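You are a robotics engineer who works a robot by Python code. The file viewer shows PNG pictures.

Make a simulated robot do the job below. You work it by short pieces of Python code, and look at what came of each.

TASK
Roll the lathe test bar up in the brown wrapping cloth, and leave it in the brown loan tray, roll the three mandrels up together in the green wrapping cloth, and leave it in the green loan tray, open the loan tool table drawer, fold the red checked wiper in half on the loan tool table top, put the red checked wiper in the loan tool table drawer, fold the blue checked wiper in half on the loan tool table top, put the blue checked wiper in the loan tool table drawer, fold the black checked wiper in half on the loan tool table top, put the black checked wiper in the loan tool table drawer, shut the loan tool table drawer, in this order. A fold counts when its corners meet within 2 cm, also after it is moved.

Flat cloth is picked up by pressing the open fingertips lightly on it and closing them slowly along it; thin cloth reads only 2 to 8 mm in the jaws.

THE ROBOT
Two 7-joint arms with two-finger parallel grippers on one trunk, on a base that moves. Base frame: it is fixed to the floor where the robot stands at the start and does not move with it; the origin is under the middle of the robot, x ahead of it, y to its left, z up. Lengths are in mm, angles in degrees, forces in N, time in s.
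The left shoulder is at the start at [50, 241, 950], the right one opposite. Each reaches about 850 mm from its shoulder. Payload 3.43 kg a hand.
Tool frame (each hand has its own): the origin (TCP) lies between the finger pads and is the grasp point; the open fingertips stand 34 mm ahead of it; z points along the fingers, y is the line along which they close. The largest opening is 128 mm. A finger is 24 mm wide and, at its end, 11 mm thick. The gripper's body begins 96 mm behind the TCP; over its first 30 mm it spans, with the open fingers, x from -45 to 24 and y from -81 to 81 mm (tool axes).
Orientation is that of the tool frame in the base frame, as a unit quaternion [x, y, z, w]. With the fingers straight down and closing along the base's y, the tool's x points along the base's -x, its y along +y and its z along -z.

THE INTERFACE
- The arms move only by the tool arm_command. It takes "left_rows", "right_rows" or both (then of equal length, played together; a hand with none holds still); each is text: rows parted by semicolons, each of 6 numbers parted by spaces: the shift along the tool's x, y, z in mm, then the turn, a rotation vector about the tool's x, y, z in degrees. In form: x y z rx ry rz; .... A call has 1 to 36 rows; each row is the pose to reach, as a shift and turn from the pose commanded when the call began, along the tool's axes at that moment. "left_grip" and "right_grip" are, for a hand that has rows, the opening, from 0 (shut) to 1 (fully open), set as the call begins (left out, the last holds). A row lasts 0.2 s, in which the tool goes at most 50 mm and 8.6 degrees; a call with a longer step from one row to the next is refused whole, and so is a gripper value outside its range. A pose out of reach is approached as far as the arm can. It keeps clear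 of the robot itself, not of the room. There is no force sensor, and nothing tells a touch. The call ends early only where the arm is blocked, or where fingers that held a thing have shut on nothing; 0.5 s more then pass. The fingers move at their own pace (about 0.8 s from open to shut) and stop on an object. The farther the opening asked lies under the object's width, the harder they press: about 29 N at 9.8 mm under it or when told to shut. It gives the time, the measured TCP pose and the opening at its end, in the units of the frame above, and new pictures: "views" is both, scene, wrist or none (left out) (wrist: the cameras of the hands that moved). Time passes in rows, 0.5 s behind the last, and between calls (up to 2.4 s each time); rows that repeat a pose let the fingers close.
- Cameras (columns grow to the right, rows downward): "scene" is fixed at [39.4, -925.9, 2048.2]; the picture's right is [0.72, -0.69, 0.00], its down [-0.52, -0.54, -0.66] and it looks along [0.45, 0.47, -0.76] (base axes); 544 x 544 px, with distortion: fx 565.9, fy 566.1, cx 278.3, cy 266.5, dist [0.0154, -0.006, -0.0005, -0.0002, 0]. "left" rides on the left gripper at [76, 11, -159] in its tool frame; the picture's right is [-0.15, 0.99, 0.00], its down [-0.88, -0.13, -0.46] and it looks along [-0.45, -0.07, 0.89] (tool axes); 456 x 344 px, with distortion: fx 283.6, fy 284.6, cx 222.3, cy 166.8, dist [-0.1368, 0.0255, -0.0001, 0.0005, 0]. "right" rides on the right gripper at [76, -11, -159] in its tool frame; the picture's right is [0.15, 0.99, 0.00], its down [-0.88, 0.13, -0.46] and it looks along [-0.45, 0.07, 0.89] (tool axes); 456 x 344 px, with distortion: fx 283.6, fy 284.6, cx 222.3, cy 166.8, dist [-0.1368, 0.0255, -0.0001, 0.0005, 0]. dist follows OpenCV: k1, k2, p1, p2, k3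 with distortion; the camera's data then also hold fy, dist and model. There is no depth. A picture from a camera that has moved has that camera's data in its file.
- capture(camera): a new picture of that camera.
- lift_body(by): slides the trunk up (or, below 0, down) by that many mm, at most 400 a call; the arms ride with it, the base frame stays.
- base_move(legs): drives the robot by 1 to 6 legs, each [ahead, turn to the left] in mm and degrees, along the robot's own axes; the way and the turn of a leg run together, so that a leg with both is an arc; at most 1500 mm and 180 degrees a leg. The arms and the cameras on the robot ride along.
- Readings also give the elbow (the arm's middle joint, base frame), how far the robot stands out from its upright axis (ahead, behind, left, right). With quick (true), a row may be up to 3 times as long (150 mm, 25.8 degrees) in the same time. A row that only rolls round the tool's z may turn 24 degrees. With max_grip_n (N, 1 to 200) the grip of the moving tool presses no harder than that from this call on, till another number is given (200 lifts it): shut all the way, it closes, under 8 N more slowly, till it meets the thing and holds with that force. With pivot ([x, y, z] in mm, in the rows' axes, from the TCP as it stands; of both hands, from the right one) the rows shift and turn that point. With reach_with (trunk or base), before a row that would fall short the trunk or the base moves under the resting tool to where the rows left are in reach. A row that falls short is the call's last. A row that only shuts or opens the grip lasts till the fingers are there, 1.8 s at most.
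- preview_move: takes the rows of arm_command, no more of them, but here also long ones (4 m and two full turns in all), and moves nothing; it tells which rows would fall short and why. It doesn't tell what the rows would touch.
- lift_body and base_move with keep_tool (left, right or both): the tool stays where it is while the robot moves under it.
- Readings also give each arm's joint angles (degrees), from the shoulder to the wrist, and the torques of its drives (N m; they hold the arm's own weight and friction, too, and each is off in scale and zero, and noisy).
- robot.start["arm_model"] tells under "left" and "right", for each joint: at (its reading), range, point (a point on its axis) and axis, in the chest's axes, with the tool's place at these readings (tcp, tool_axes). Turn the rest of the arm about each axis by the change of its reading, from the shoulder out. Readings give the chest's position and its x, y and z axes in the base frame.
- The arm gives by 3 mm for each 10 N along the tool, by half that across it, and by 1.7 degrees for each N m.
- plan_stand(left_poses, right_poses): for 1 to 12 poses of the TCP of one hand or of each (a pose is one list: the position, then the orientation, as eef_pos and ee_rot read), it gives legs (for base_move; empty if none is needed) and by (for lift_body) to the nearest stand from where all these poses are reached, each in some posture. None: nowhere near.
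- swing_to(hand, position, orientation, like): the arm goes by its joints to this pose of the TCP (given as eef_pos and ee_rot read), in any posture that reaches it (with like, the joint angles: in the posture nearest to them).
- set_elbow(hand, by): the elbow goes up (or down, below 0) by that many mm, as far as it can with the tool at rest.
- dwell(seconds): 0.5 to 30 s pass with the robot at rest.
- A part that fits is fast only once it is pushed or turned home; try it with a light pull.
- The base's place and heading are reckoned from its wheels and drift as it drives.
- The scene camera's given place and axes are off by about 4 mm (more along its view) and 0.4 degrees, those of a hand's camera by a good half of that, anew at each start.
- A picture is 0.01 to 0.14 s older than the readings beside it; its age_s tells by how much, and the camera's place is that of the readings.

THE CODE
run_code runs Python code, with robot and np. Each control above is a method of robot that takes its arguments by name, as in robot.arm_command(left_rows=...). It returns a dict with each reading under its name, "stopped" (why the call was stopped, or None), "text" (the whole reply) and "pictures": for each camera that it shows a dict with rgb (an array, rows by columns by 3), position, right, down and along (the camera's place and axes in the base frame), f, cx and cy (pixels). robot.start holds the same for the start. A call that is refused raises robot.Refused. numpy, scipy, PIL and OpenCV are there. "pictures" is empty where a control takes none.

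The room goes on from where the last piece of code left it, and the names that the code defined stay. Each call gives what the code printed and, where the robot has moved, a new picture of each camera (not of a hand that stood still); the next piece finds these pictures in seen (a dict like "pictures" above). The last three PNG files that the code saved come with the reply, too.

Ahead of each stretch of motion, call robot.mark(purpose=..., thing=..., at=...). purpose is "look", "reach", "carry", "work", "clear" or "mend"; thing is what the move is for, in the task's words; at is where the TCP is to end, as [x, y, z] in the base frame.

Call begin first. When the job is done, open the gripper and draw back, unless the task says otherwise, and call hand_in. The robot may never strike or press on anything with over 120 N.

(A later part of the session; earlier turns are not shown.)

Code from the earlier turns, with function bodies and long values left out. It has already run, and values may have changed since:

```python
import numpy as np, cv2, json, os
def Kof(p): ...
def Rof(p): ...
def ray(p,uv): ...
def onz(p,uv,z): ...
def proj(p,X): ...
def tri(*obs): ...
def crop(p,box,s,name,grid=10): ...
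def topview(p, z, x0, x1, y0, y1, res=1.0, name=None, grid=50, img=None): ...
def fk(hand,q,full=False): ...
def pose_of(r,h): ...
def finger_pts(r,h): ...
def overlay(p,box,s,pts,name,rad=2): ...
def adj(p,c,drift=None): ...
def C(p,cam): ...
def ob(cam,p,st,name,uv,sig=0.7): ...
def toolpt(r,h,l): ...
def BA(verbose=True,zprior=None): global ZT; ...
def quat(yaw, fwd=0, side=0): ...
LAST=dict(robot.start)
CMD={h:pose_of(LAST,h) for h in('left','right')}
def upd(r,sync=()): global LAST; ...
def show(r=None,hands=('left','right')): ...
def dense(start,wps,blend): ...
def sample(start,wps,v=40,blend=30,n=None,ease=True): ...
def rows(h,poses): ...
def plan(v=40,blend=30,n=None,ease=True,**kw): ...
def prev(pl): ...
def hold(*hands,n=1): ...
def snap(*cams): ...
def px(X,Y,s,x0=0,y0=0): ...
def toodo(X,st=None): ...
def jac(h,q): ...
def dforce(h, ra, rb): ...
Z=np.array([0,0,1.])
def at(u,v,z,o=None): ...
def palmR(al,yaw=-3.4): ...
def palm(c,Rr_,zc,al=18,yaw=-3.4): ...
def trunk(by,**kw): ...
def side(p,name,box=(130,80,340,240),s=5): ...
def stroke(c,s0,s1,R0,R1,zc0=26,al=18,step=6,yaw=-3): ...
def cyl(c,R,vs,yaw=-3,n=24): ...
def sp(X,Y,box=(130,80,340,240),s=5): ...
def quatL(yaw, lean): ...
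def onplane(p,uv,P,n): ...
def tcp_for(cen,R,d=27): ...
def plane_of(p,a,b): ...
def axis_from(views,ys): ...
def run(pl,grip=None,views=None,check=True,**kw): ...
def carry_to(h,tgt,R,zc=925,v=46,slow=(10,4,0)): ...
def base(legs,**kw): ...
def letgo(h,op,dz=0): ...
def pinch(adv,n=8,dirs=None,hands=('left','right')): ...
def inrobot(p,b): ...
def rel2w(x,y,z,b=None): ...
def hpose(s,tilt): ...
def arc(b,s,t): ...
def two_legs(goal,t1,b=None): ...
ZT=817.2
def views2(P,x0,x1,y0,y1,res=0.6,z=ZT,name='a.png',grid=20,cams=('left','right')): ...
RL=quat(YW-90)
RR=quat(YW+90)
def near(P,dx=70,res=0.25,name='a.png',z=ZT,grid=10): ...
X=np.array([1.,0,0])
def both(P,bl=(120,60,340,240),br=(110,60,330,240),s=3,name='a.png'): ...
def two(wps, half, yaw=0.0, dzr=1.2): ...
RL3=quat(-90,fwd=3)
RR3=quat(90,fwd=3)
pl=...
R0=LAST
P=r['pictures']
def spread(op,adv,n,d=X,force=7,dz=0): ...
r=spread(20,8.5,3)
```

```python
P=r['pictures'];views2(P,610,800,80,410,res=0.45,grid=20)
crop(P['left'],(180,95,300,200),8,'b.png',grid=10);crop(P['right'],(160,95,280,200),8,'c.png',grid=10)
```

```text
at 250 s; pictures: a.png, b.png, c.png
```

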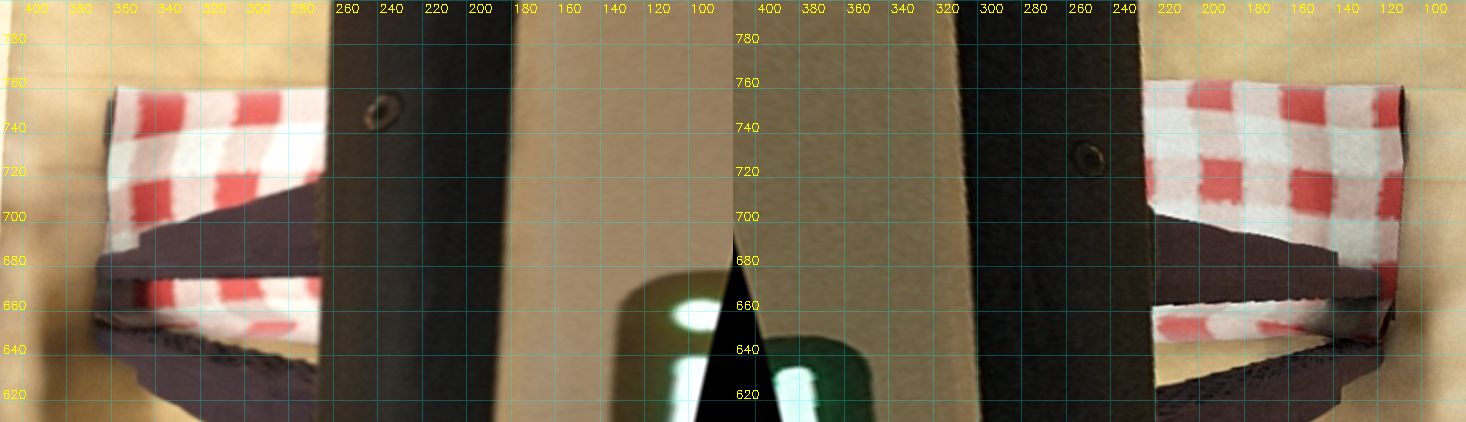

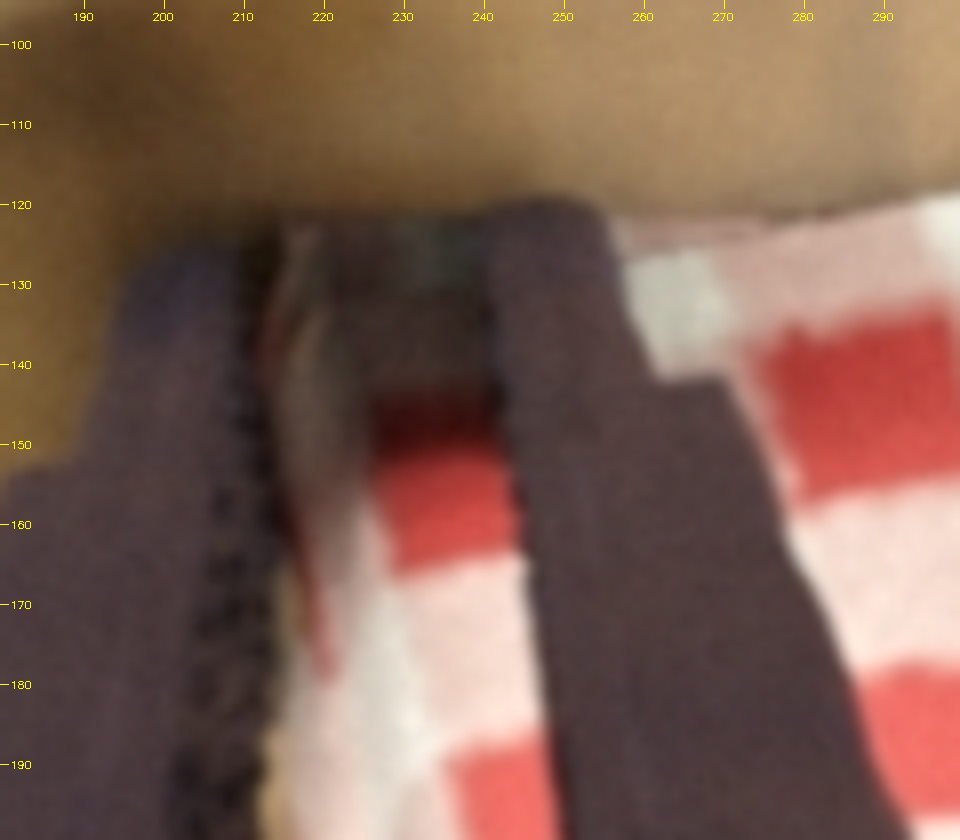

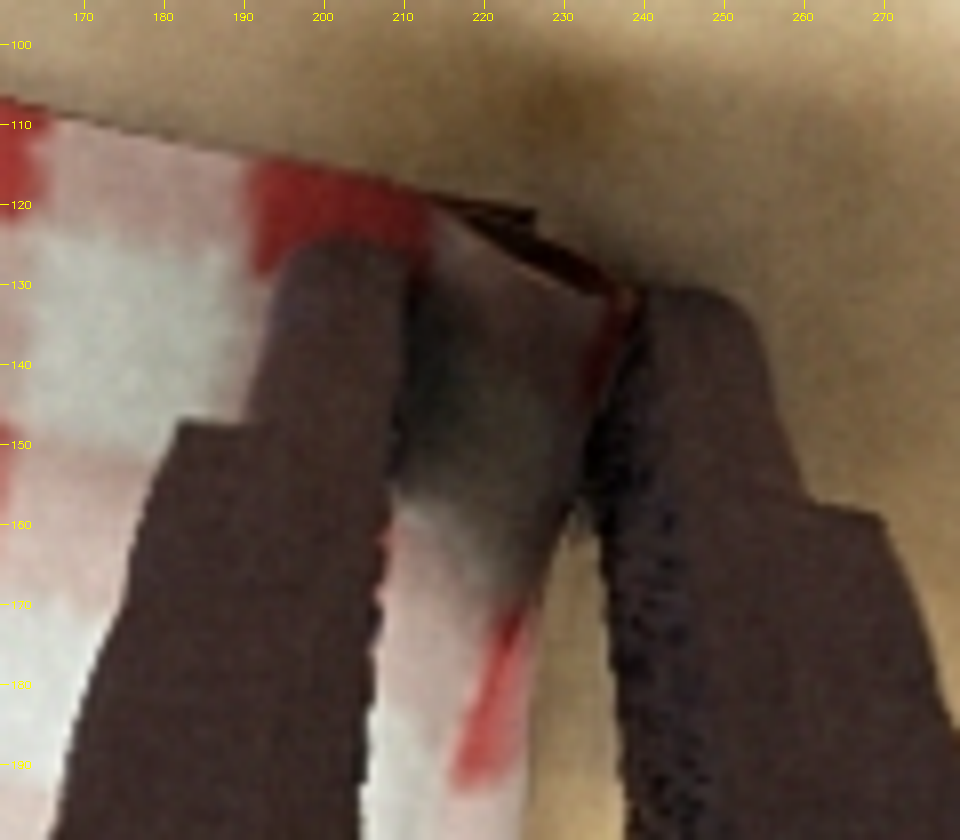

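```python
pl={'left':[(np.array([660,356,859.5]),RL3)]*2,'right':[(np.array([654,128,860.7]),RR3)]*2}
run(pl,check=False)
r=run(hold('left','right'),grip={'left':0,'right':0},max_grip_n=20,views='wrist');show()
both(r['pictures'],(150,70,370,240),(90,70,310,240))
for ln in (-15,-22,-30):
    tip=np.array([590,243,826.]);c=tcp_for(tip,quat(-90,fwd=ln),34)
    W=two([(690,243,960,0),(790,243,1085,0),(790,243,1085,0),(750,243,1045,-3),(c[0]+12,243,c[2]+22,ln),(c[0],243,c[2],ln)],114.5)
    print(ln,c);prev(plan(v=32,blend=25,**W))
```

```text
t 251.4 stopped None base [321.5, 403.0, -0.9] chest [322.8, 401.6, 1110.3]
  left [660.1 355.9 859.8] err [ 0.1 -0.1  0.3] rot err [-0.2  0.1  0.2] open 2.7 q [101.4, 5.3, -102.8, 107.2, 94.7, -76.1, 11.4] elb [682.0, 646.0, 1167.0]
  right [654.8 128.4 860.8] err [0.8 0.4 0.1] rot err [-0.1  0.2 -0.2] open 2.7 q [104.3, 69.6, -108.9, 133.8, 87.2, -81.4, -27.0] elb [488.0, -126.0, 1135.0]
-15 [598.8 243.  858.8]
18 rows: every row is in reach
-22 [602.7 243.  857.5]
18 rows: every row is in reach
-30 [607.  243.  855.4]
18 rows: every row is in reach
at 251 s; pictures: scene, right, left, a.png
```

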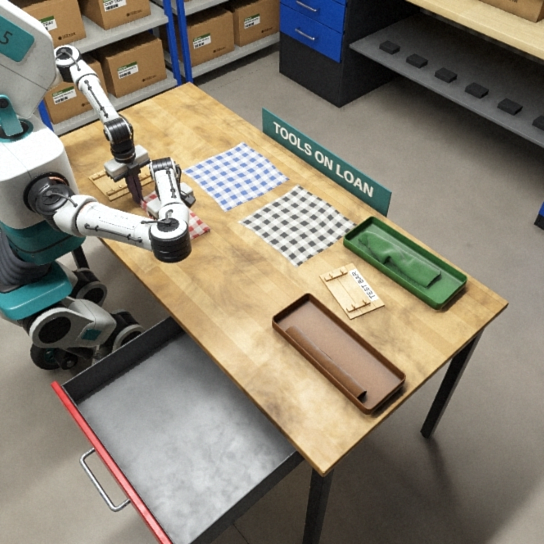

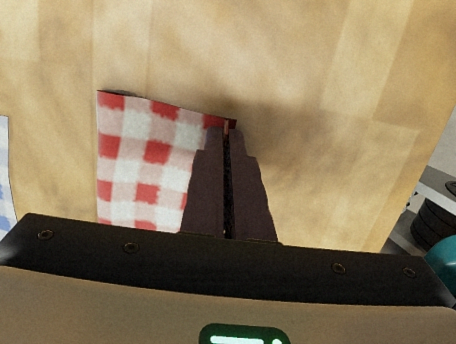

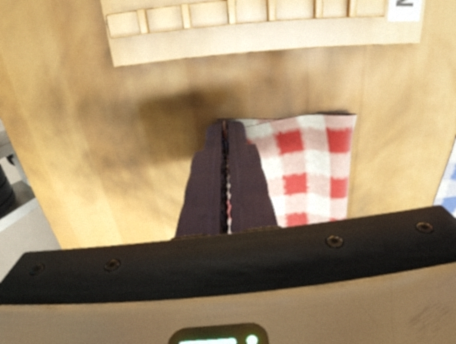

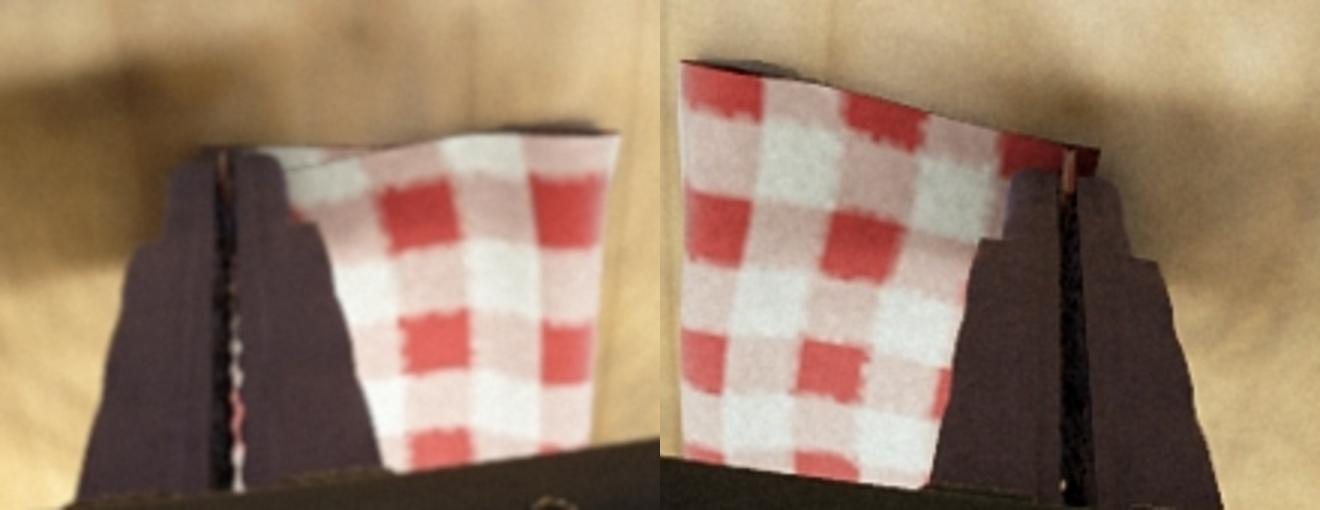

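```python
W=two([(690,243,940,2),(812,243,1088,0)],114.5)
run(plan(v=36,blend=40,**W))
ln=-18;tip=np.array([586,243,828.]);c=tcp_for(tip,quat(-90,fwd=ln),34)
W=two([(775,243,1060,-2),(c[0]+18,243,c[2]+22,ln),(c[0],243,c[2],ln)],114.5)
r=run(plan(v=28,blend=25,**W),views='both');show()
P=r['pictures'];views2(P,520,860,80,410,res=0.5,grid=20)
```

```text
t 256.9 stopped None base [321.5, 403.0, -0.9] chest [322.9, 401.6, 1113.4]
  left [596.6 357.4 860.5] err [ 0.1 -0.1  0.2] rot err [-0.2 -0.   0.2] open 2.9 q [94.2, 6.9, -99.1, 103.6, 110.2, -78.6, 4.0] elb [686.0, 655.0, 1133.0]
  right [596.8 128.1 861.4] err [ 0.3 -0.4 -0.1] rot err [ 0.3 -0.1 -0.1] open 2.7 q [101.3, 66.7, -108.6, 128.1, 104.0, -89.7, -31.3] elb [504.0, -119.0, 1135.0]
at 257 s; pictures: scene, right, left, a.png
```

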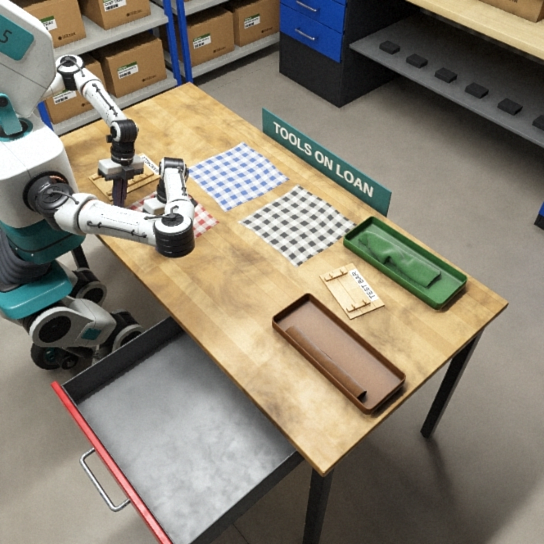

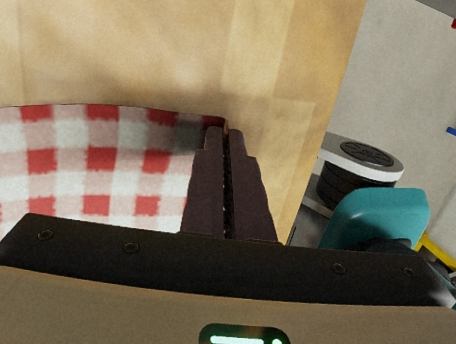

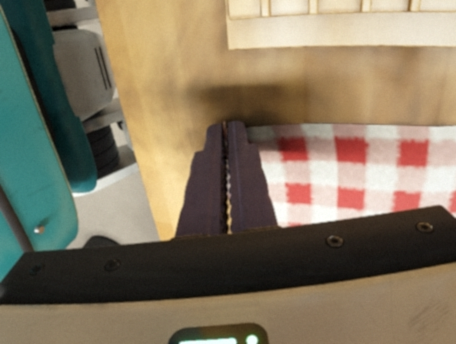

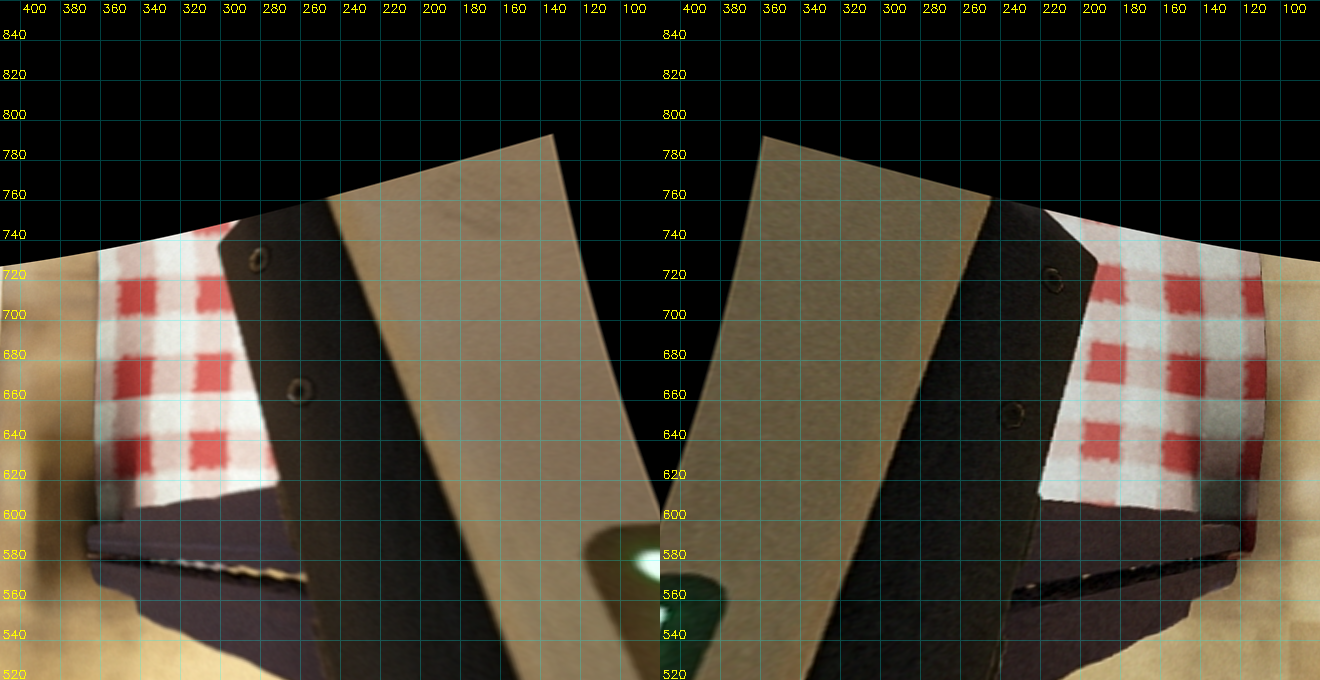

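```python
robot.mark(purpose='reach',thing='red checked wiper',at=[662,349,853])
run(hold('left','right'),grip={'left':44,'right':44},max_grip_n=200)
pl=plan(v=26,blend=15,left=[(np.array([603,357,890]),quat(-90,fwd=-14)),(np.array([660,349,890]),RL),(np.array([662,348,864]),RL)],right=[(np.array([603,128,891]),quat(90,fwd=-14)),(np.array([660,123,891]),RR),(np.array([663,122,865]),RR)])
r=run(pl,views='both');show()
P=r['pictures'];views2(P,510,830,80,410,res=0.5,grid=20)
```

```text
t 259.7 stopped None base [321.5, 403.0, -0.9] chest [322.8, 401.6, 1113.7]
  left [662.7 347.9 864. ] err [ 0.7 -0.1  0. ] rot err [0.1 0.2 0.2] open 44.3 q [100.7, 4.1, -102.3, 102.9, 98.3, -76.6, 7.6] elb [683.0, 640.0, 1167.0]
  right [663.4 122.3 864.7] err [ 0.4  0.3 -0.3] rot err [-0.1  0.2 -0.1] open 43.8 q [103.5, 68.2, -108.0, 129.3, 90.6, -82.9, -30.5] elb [495.0, -123.0, 1139.0]
at 260 s; pictures: scene, right, left, a.png
```

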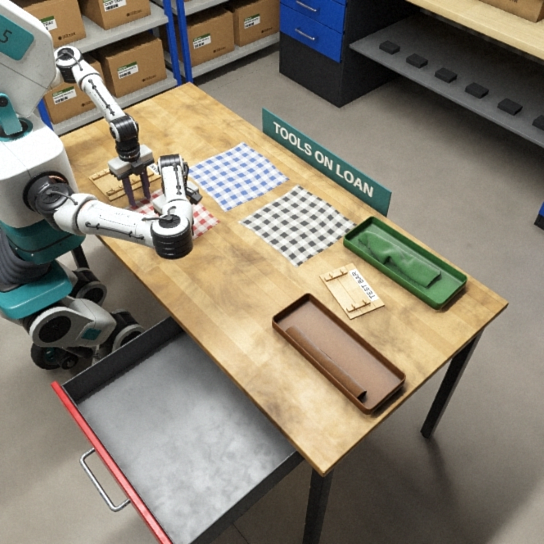

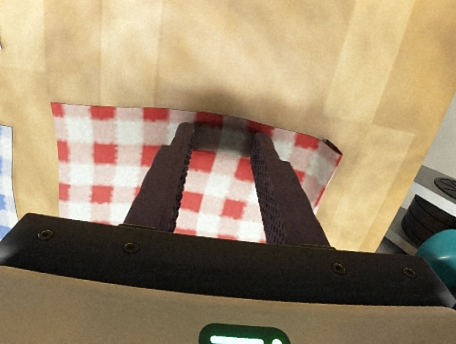

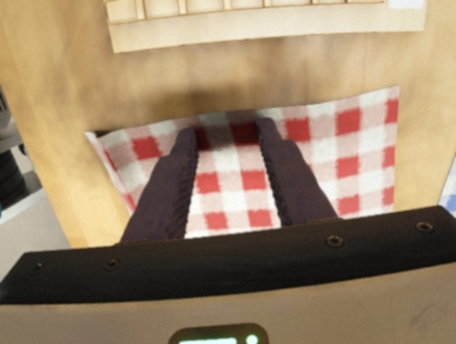

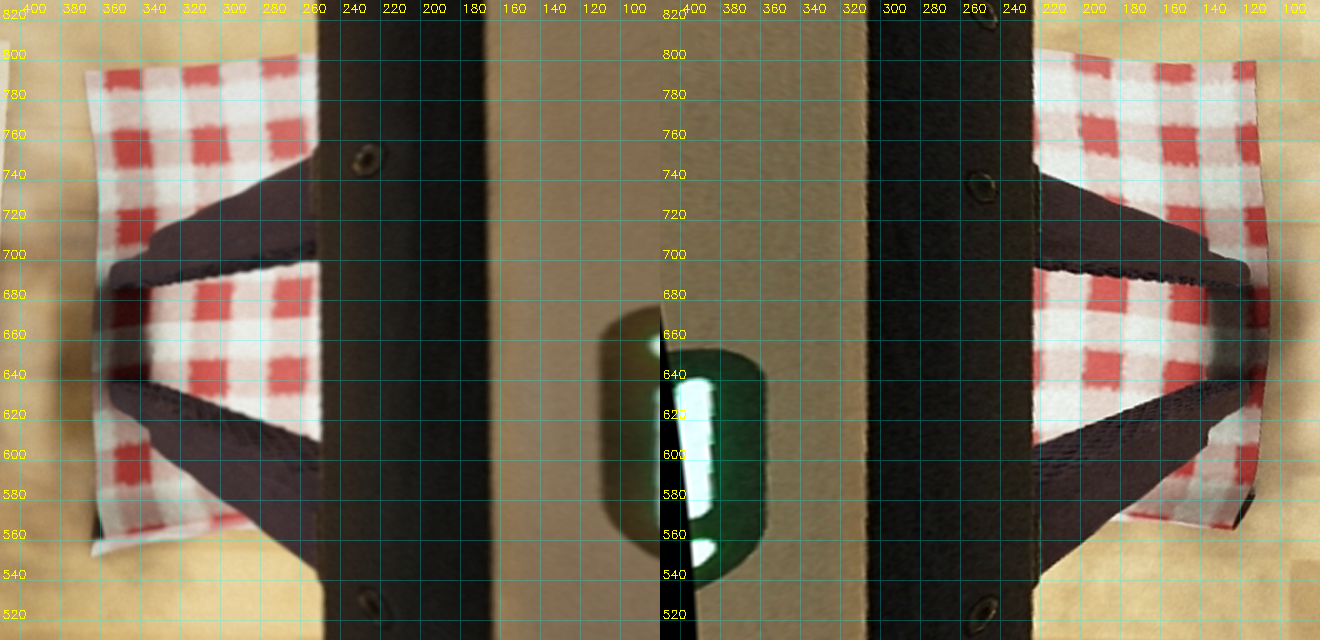

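```python
R0=LAST
run(plan(n=2,left=[(np.array([666.5,348,852.3]),RL)],right=[(np.array([664.5,121,853.5]),RR)]),check=False)
print(dforce('left',R0,LAST),dforce('right',R0,LAST))
def shut():
    run(hold('left','right'),grip={'left':0,'right':0},max_grip_n=7,check=False)
    o1=[LAST[h+'_opening'] for h in ('left','right')];t1=LAST['time']
    r=run(hold('left','right'),grip={'left':0,'right':0},max_grip_n=20,views='wrist');print('openings',o1,[LAST[h+'_opening'] for h in ('left','right')],t1,LAST['time']);return r
r=shut();show()
both(r['pictures'],(80,70,380,240),(70,70,370,240),s=2)
```

```text
[-2.6  0.3  6. ] [-2.5 -0.7  8.9]
openings [2.9, 2.9] [2.5, 2.6] 264.4 265.0
t 265.0 stopped None base [321.5, 403.0, -0.9] chest [322.3, 401.9, 1113.7]
  left [666.7 347.9 854.6] err [ 0.2 -0.1  2.3] rot err [ 0.  -0.3  0.2] open 2.5 q [99.7, 3.9, -103.2, 102.4, 96.7, -75.9, 7.6] elb [683.0, 639.0, 1161.0]
  right [665.3 121.9 856.2] err [0.8 0.9 2.7] rot err [-0.1 -0.1  0.3] open 2.6 q [102.0, 68.2, -108.2, 128.9, 89.0, -81.7, -31.1] elb [496.0, -123.0, 1135.0]
at 265 s; pictures: scene, right, left, a.png
```

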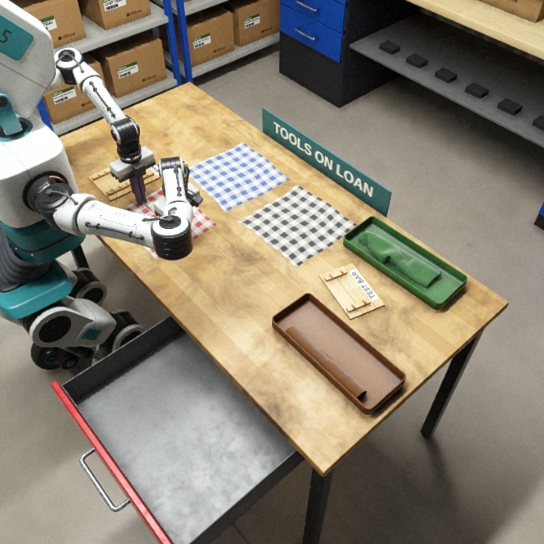

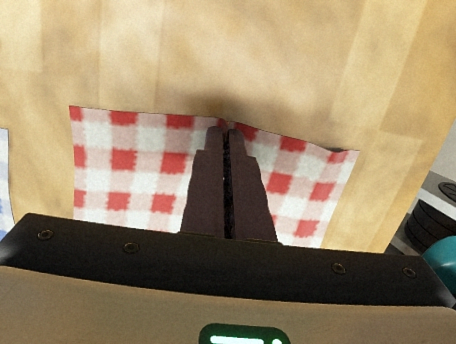

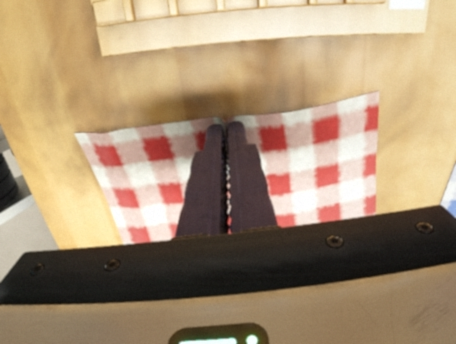

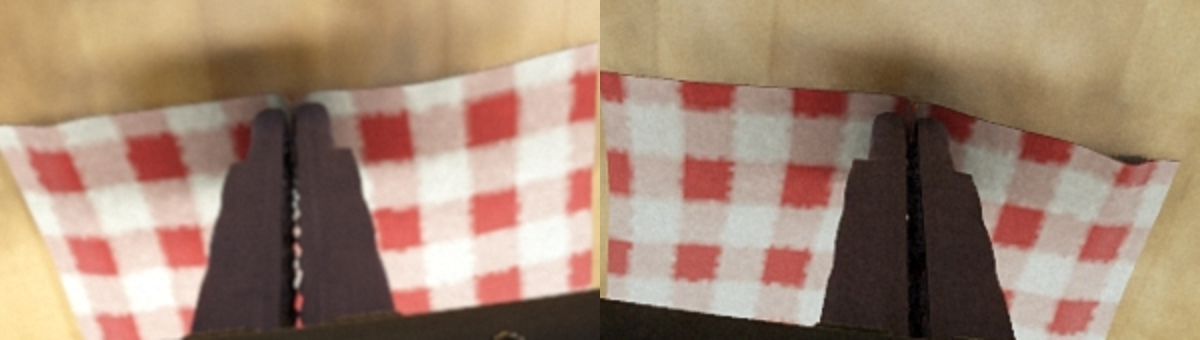

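```python
robot.mark(purpose='work',thing='red checked wiper',at=[680,352,860])
HF=113.5;YC=238
W=two([(680,235,925,0),(785,YC,982,0)],HF)
r=run(plan(v=30,blend=40,**W),views='both');show()
both(r['pictures'],(130,40,330,240),(120,40,320,240),s=3)
crop(r['pictures']['scene'],(120,120,280,270),6,'b.png',grid=0)
```

```text
t 267.1 stopped None base [321.4, 403.0, -0.9] chest [322.8, 401.6, 1113.7]
  left [785.6 351.5 982.4] err [0.6 0.  0.4] rot err [-0.   0.2  0.2] open 2.5 q [106.8, 2.3, -93.7, 73.4, 107.0, -92.0, -18.1] elb [674.0, 630.0, 1202.0]
  right [785.4 124.9 983.2] err [0.4 0.4 0. ] rot err [-0.1  0.1  0.3] open 2.5 q [111.2, 51.3, -99.5, 97.8, 104.1, -95.5, -45.1] elb [562.0, -73.0, 1186.0]
at 267 s; pictures: scene, right, left, a.png, b.png
```

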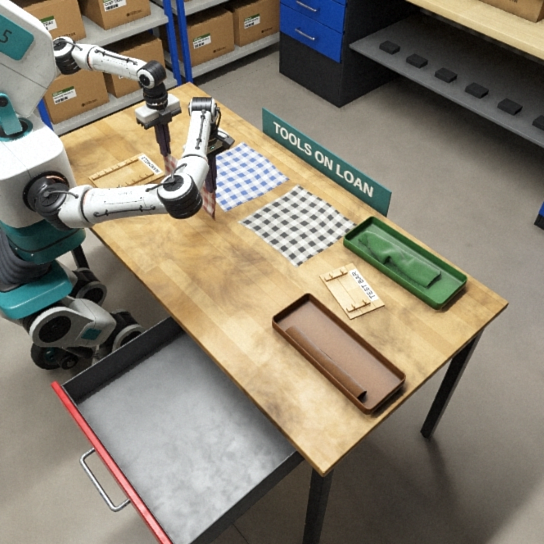

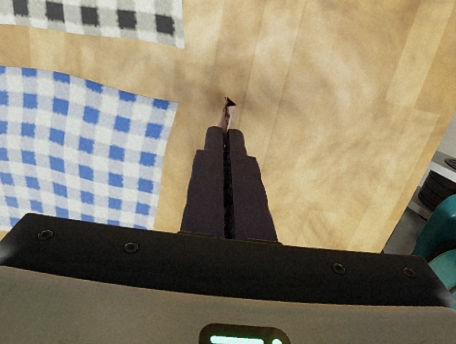

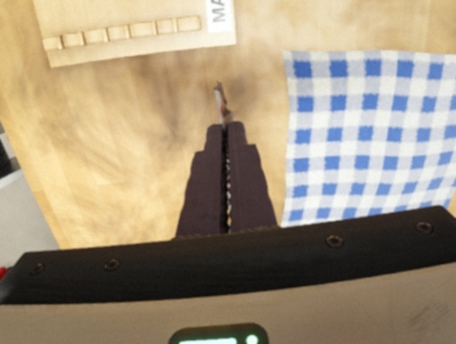

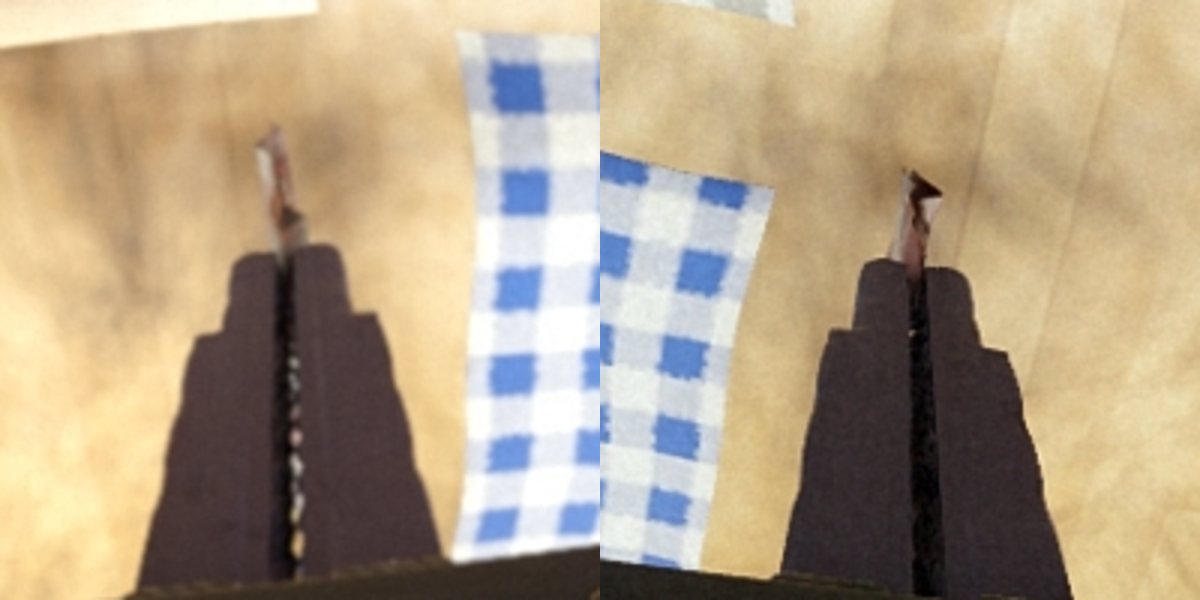

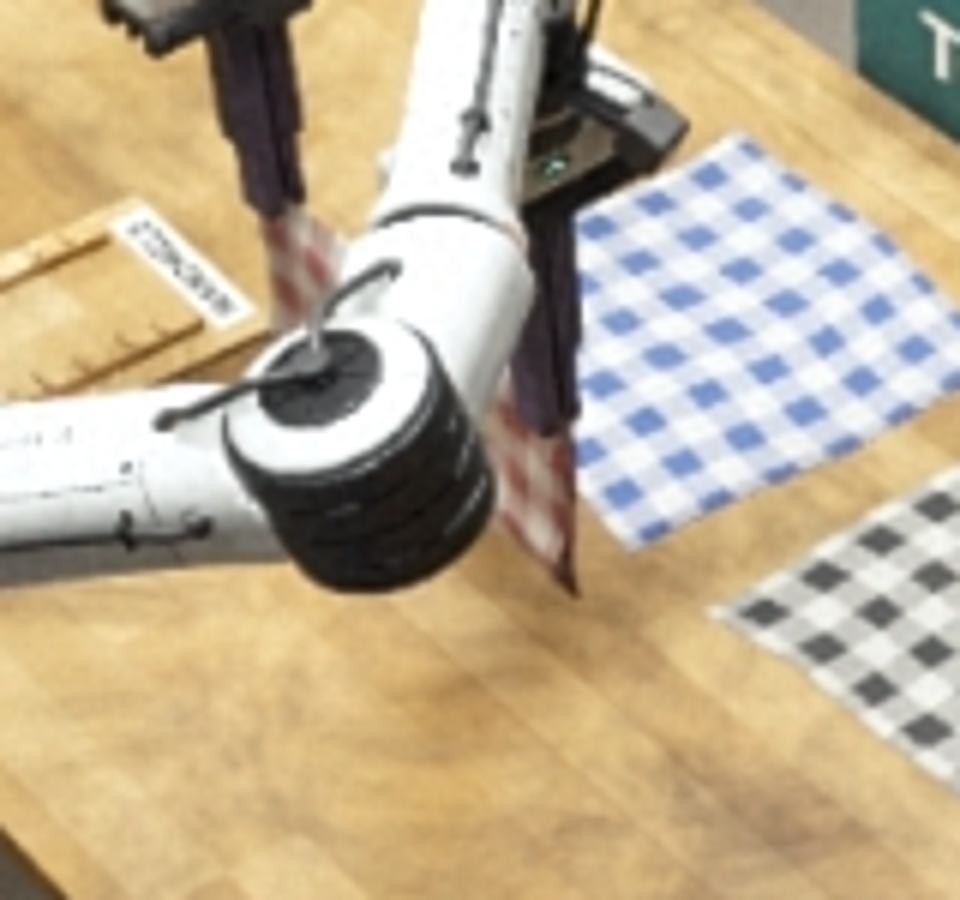

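```python
ln=22;tip=np.array([672,YC,828.]);c=tcp_for(tip,quat(-90,fwd=ln),34);print(c)
W=two([(752,YC,958,3),(c[0]+14,YC,c[2]+20,ln-2),(c[0],YC,c[2],ln)],HF)
PL=plan(v=22,blend=20,**W);prev(PL)
```

```text
[659.3 238.  859.5]
10 rows: right hand would fall short: row 9, 10 (row 9: joint 4 at its end (1 is at the shoulder); short by 11.0 mm and 1.0 degrees; the last pose is in reach with the trunk moved by 100.0 mm; with reach_with the robot looks for a place from which the rows are in reach)
at 269 s; pictures: scene
```

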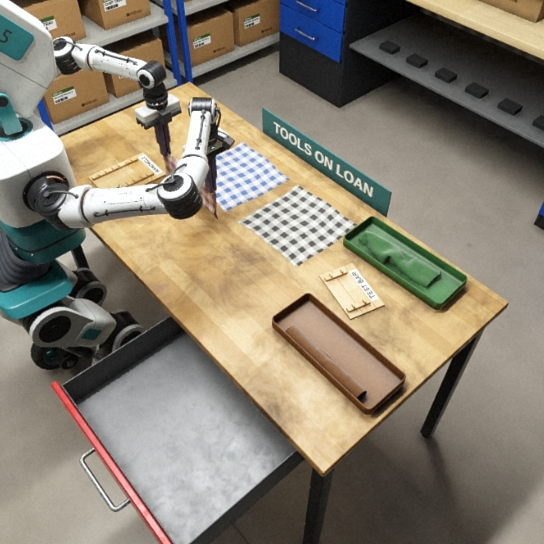

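```python
ln=14;tip=np.array([672,YC,828.]);c=tcp_for(tip,quat(-90,fwd=ln),34);print(c)
W=two([(755,YC,958,3),(c[0]+14,YC,c[2]+20,ln-2),(c[0],YC,c[2],ln)],HF)
r=run(plan(v=22,blend=20,**W),views='both');show()
P=r['pictures'];views2(P,620,830,80,410,res=0.45,grid=20)
both(P,(180,70,400,240),(60,70,280,240),s=3,name='b.png')
```

```text
[663.8 238.  861. ]
t 271.0 stopped None base [321.4, 403.0, -0.9] chest [323.0, 401.5, 1113.9]
  left [664.  351.6 861.5] err [0.2 0.1 0.5] rot err [-0.1  0.3 -0.2] open 2.5 q [105.6, 1.7, -106.3, 112.7, 85.4, -74.3, 22.1] elb [677.0, 627.0, 1192.0]
  right [664.  124.6 861.3] err [ 0.2  0.1 -0.9] rot err [0.2 0.1 0.2] open 2.5 q [100.5, 75.2, -107.2, 140.9, 73.5, -77.6, -23.4] elb [462.0, -137.0, 1126.0]
at 271 s; pictures: scene, right, left, a.png, b.png
```

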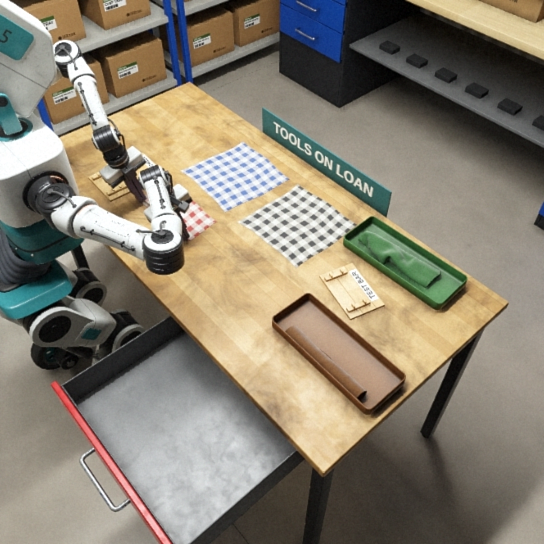

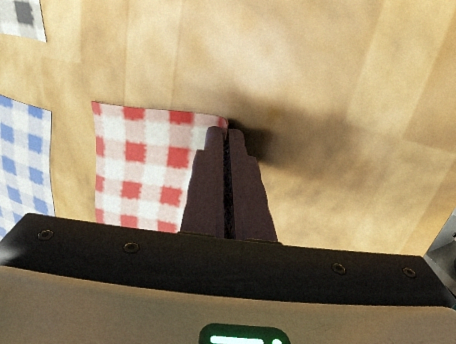

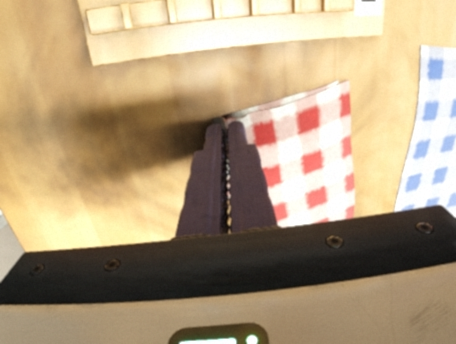

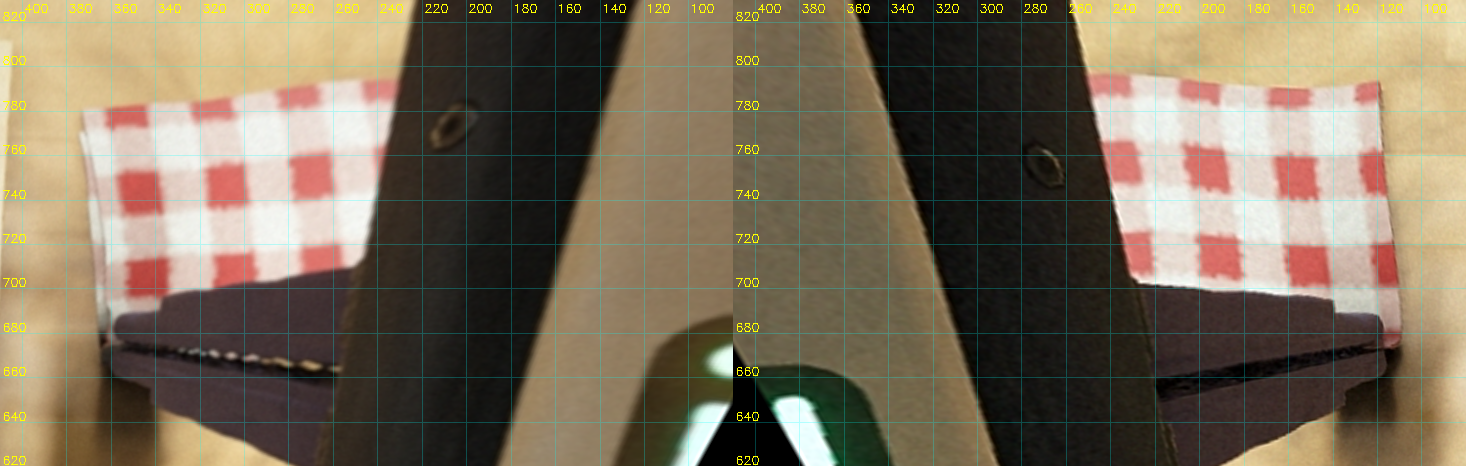

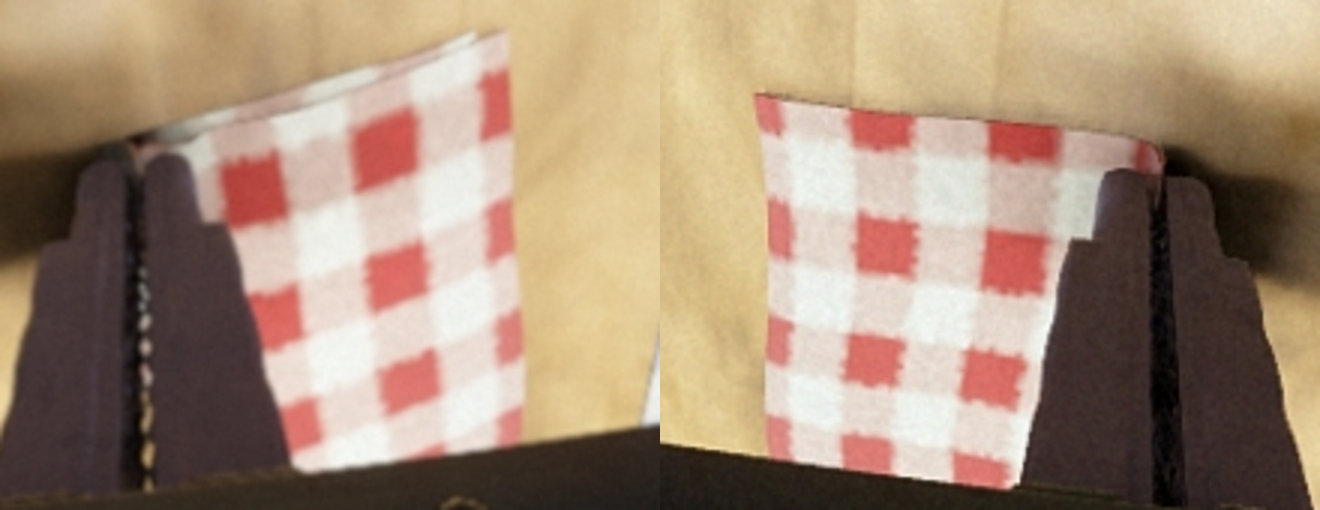

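```python
robot.mark(purpose='clear',thing='red checked wiper',at=[677,351,895])
run(hold('left','right'),grip={'left':44,'right':44},max_grip_n=200)
W=two([(664,YC,880,11),(678,YC,900,0)],HF)
r=run(plan(v=24,blend=10,**W),views='both');show()
P=r['pictures'];views2(P,620,830,80,410,res=0.45,grid=20,z=ZT+3)
both(P,(170,70,390,240),(70,70,290,240),s=3,name='b.png')
```

```text
t 273.6 stopped None base [321.4, 403.0, -0.9] chest [322.8, 401.5, 1112.0]
  left [678.3 351.6 900.6] err [0.3 0.1 0.6] rot err [-0.2 -0.  -0.2] open 44.1 q [104.0, 5.8, -99.1, 101.0, 102.4, -80.0, 3.7] elb [679.0, 649.0, 1184.0]
  right [678.3 124.5 901.3] err [0.3 0.  0.1] rot err [ 0.1 -0.1  0.2] open 43.6 q [108.7, 66.4, -105.9, 126.2, 96.7, -86.5, -32.4] elb [501.0, -119.0, 1152.0]
at 274 s; pictures: scene, right, left, a.png, b.png
```

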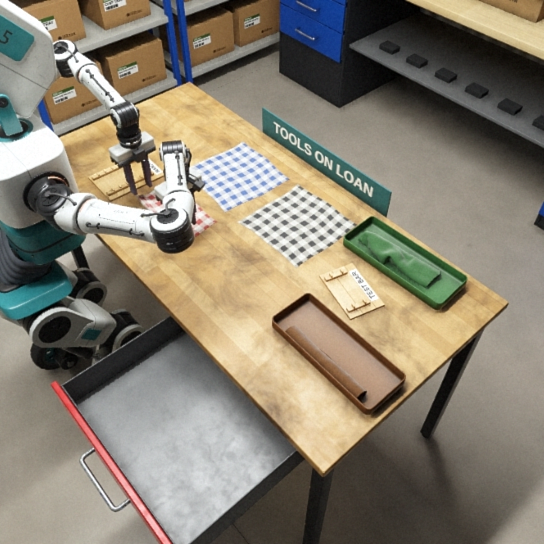

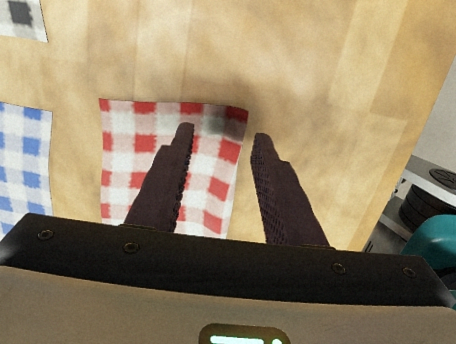

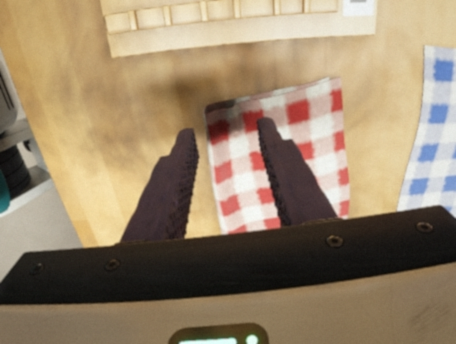

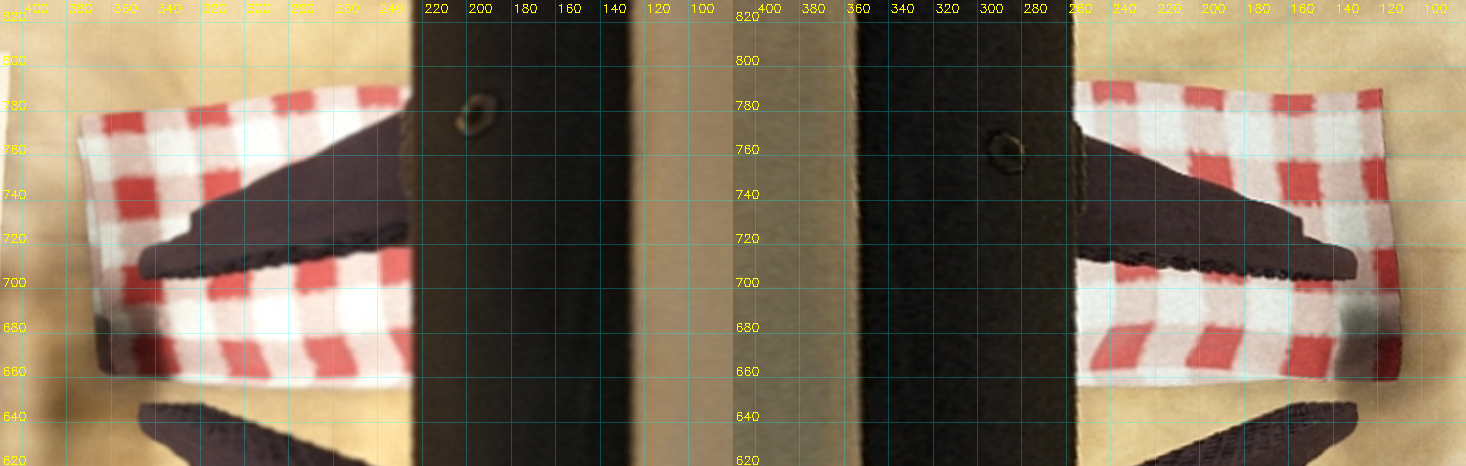

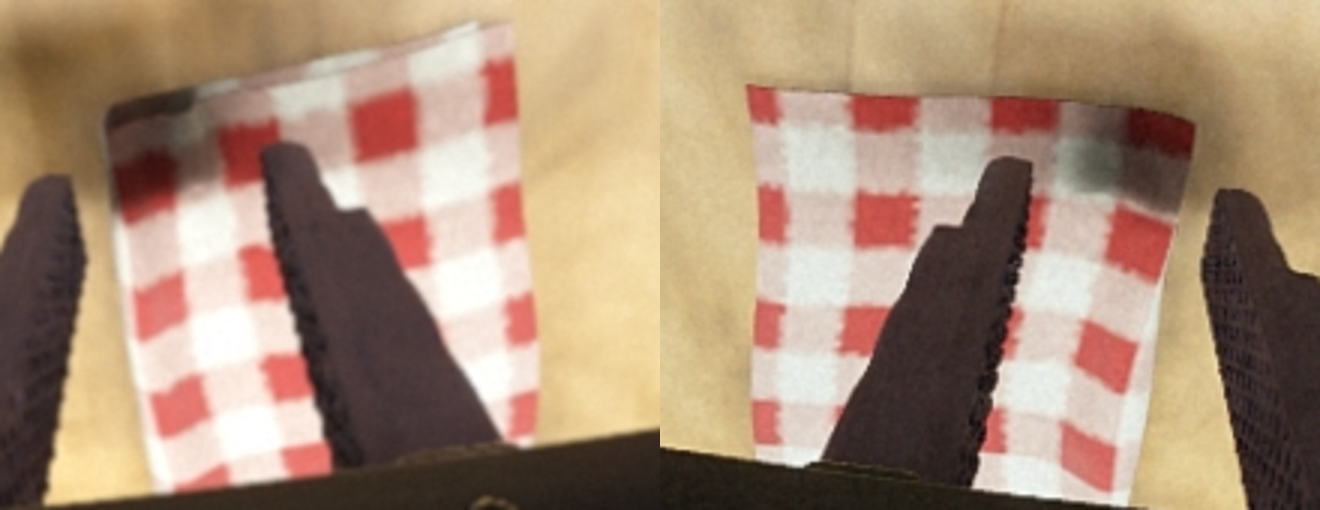

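```python
PF1=P
Ps=snap('scene');crop(Ps['scene'],(180,195,230,245),18,'a.png',grid=5)
crop(P['right'],(85,85,165,145),12,'b.png',grid=10);crop(P['left'],(290,60,360,120),12,'c.png',grid=10)
```

```text
at 274 s; pictures: a.png, b.png, c.png
```

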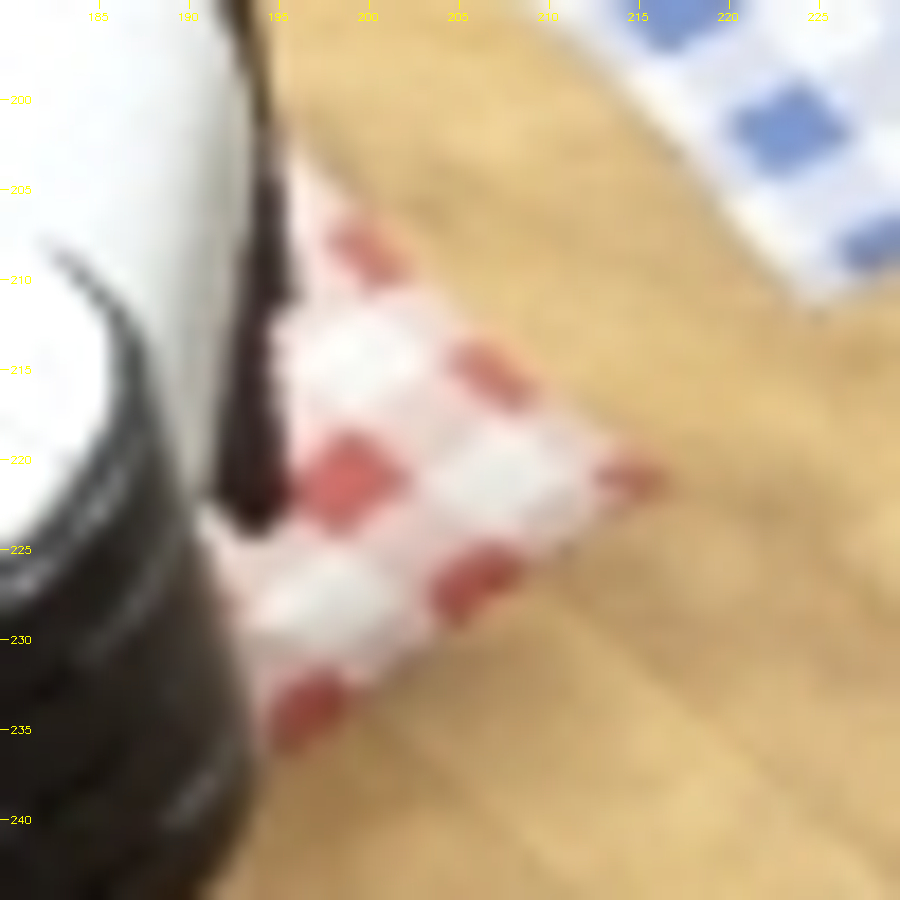

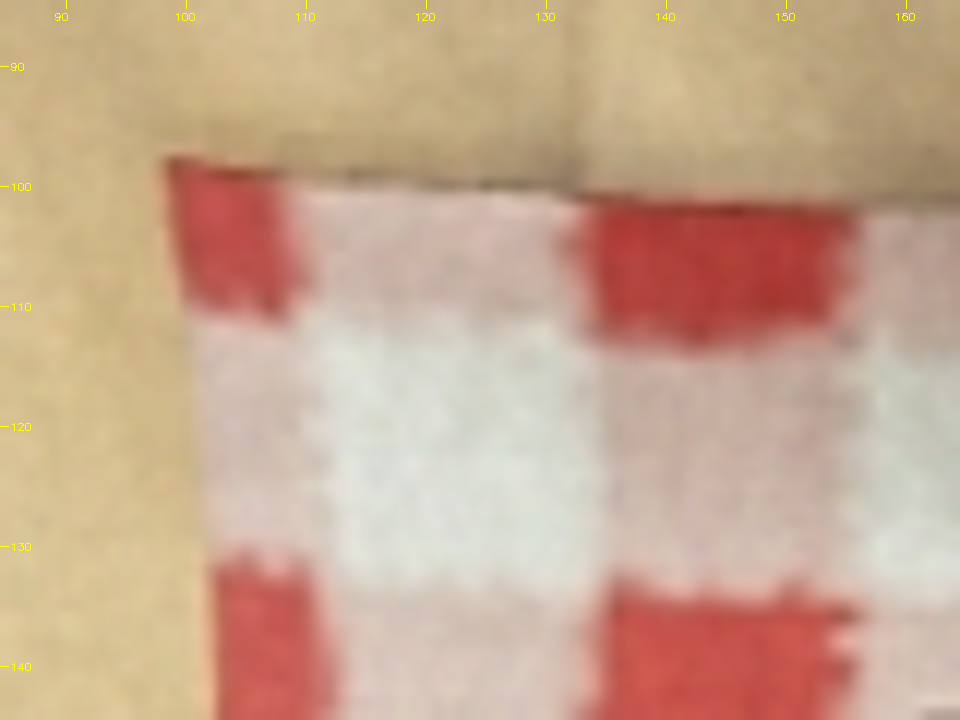

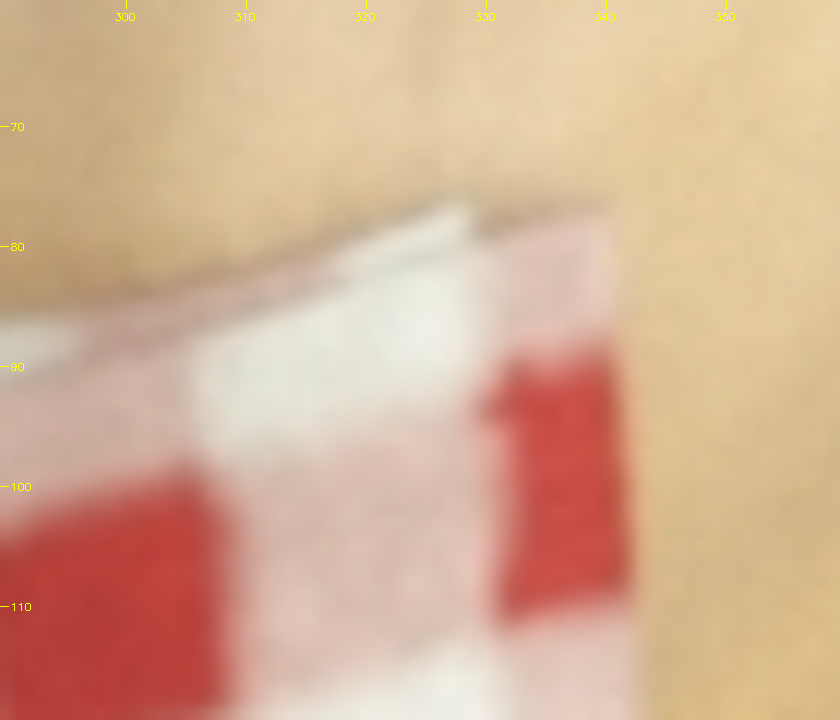

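```python
L_=C(PF1['left'],'left');R_=C(PF1['right'],'right');S_=C(Ps['scene'],'scene')
La=dict(L_);La['position']=L_['position']+np.array([666.7,347.9,854.6])-np.array([678.3,351.6,900.6])
Ra=dict(R_);Ra['position']=R_['position']+np.array([665.3,121.9,856.2])-np.array([678.3,124.5,901.3])
print('left near/far',onz(La,(75,133),ZT),onz(La,(378,92),ZT));print('right near/far',onz(Ra,(359,150),ZT),onz(Ra,(69,106),ZT))
print('scene offset by blue NR',onz(S_,(224.7,211.8),ZT),onz(R_,(50.5,111),ZT))
off=onz(R_,(50.5,111),ZT)-onz(S_,(224.7,211.8),ZT)
for z in (817,822,827,832): print(z,'top corner',(onz(S_,(217,221),z)+off).round(1),onz(R_,(98.3,97.6),z).round(1),' bump',(onz(S_,(210.5,225.5),z)+off).round(1), 'mid',(onz(S_,(195,237),z)+off).round(1))
```

```text
left near/far [554.6 367.8 817.2] [777.8 365.9 817.2]
right near/far [559.4 113.5 817.2] [782.5 111.6 817.2]
scene offset by blue NR [838.5 125.9 817.2] [838.2 136.6 817.2]
817 top corner [794.  121.8 817. ] [791.4 118.6 817. ]  bump [766.7 120.4 817. ] mid [701.1 114.6 817. ]
822 top corner [790.9 117.6 822. ] [789.3 117.2 822. ]  bump [763.7 116.2 822. ] mid [698.5 110.4 822. ]
827 top corner [787.9 113.4 827. ] [787.2 115.7 827. ]  bump [760.8 112.  827. ] mid [695.8 106.3 827. ]
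832 top corner [784.8 109.2 832. ] [785.2 114.2 832. ]  bump [757.8 107.8 832. ] mid [693.1 102.1 832. ]
at 274 s; pictures: none, as the robot has not moved
```

```python
robot.mark(purpose='mend',thing='red checked wiper',at=[765,351,862])
run(plan(v=18,left=[(np.array([670,351,857.5]),RL)],right=[(np.array([670,124,858.8]),RR)]));R0=LAST
r=run(hold('left','right'),grip={'left':0,'right':0},max_grip_n=20,views='wrist');show()
both(r['pictures'],(170,70,390,240),(70,70,290,240),s=3,name='b.png')
P=r['pictures'];views2(P,620,830,80,410,res=0.45,grid=20,z=ZT+3)
```

```text
t 277.4 stopped None base [321.5, 403.0, -0.9] chest [322.8, 401.6, 1113.1]
  left [670.2 351.2 857.4] err [ 0.2  0.2 -0.1] rot err [-0.1 -0.1 -0.2] open 2.7 q [100.5, 4.7, -103.4, 102.5, 97.7, -75.6, 6.3] elb [683.0, 643.0, 1165.0]
  right [670.4 124.5 858.7] err [ 0.4  0.5 -0.1] rot err [ 0.1 -0.1  0.2] open 2.5 q [103.1, 67.1, -108.7, 128.0, 89.9, -81.6, -31.0] elb [501.0, -121.0, 1138.0]
at 277 s; pictures: scene, right, left, b.png, a.png
```

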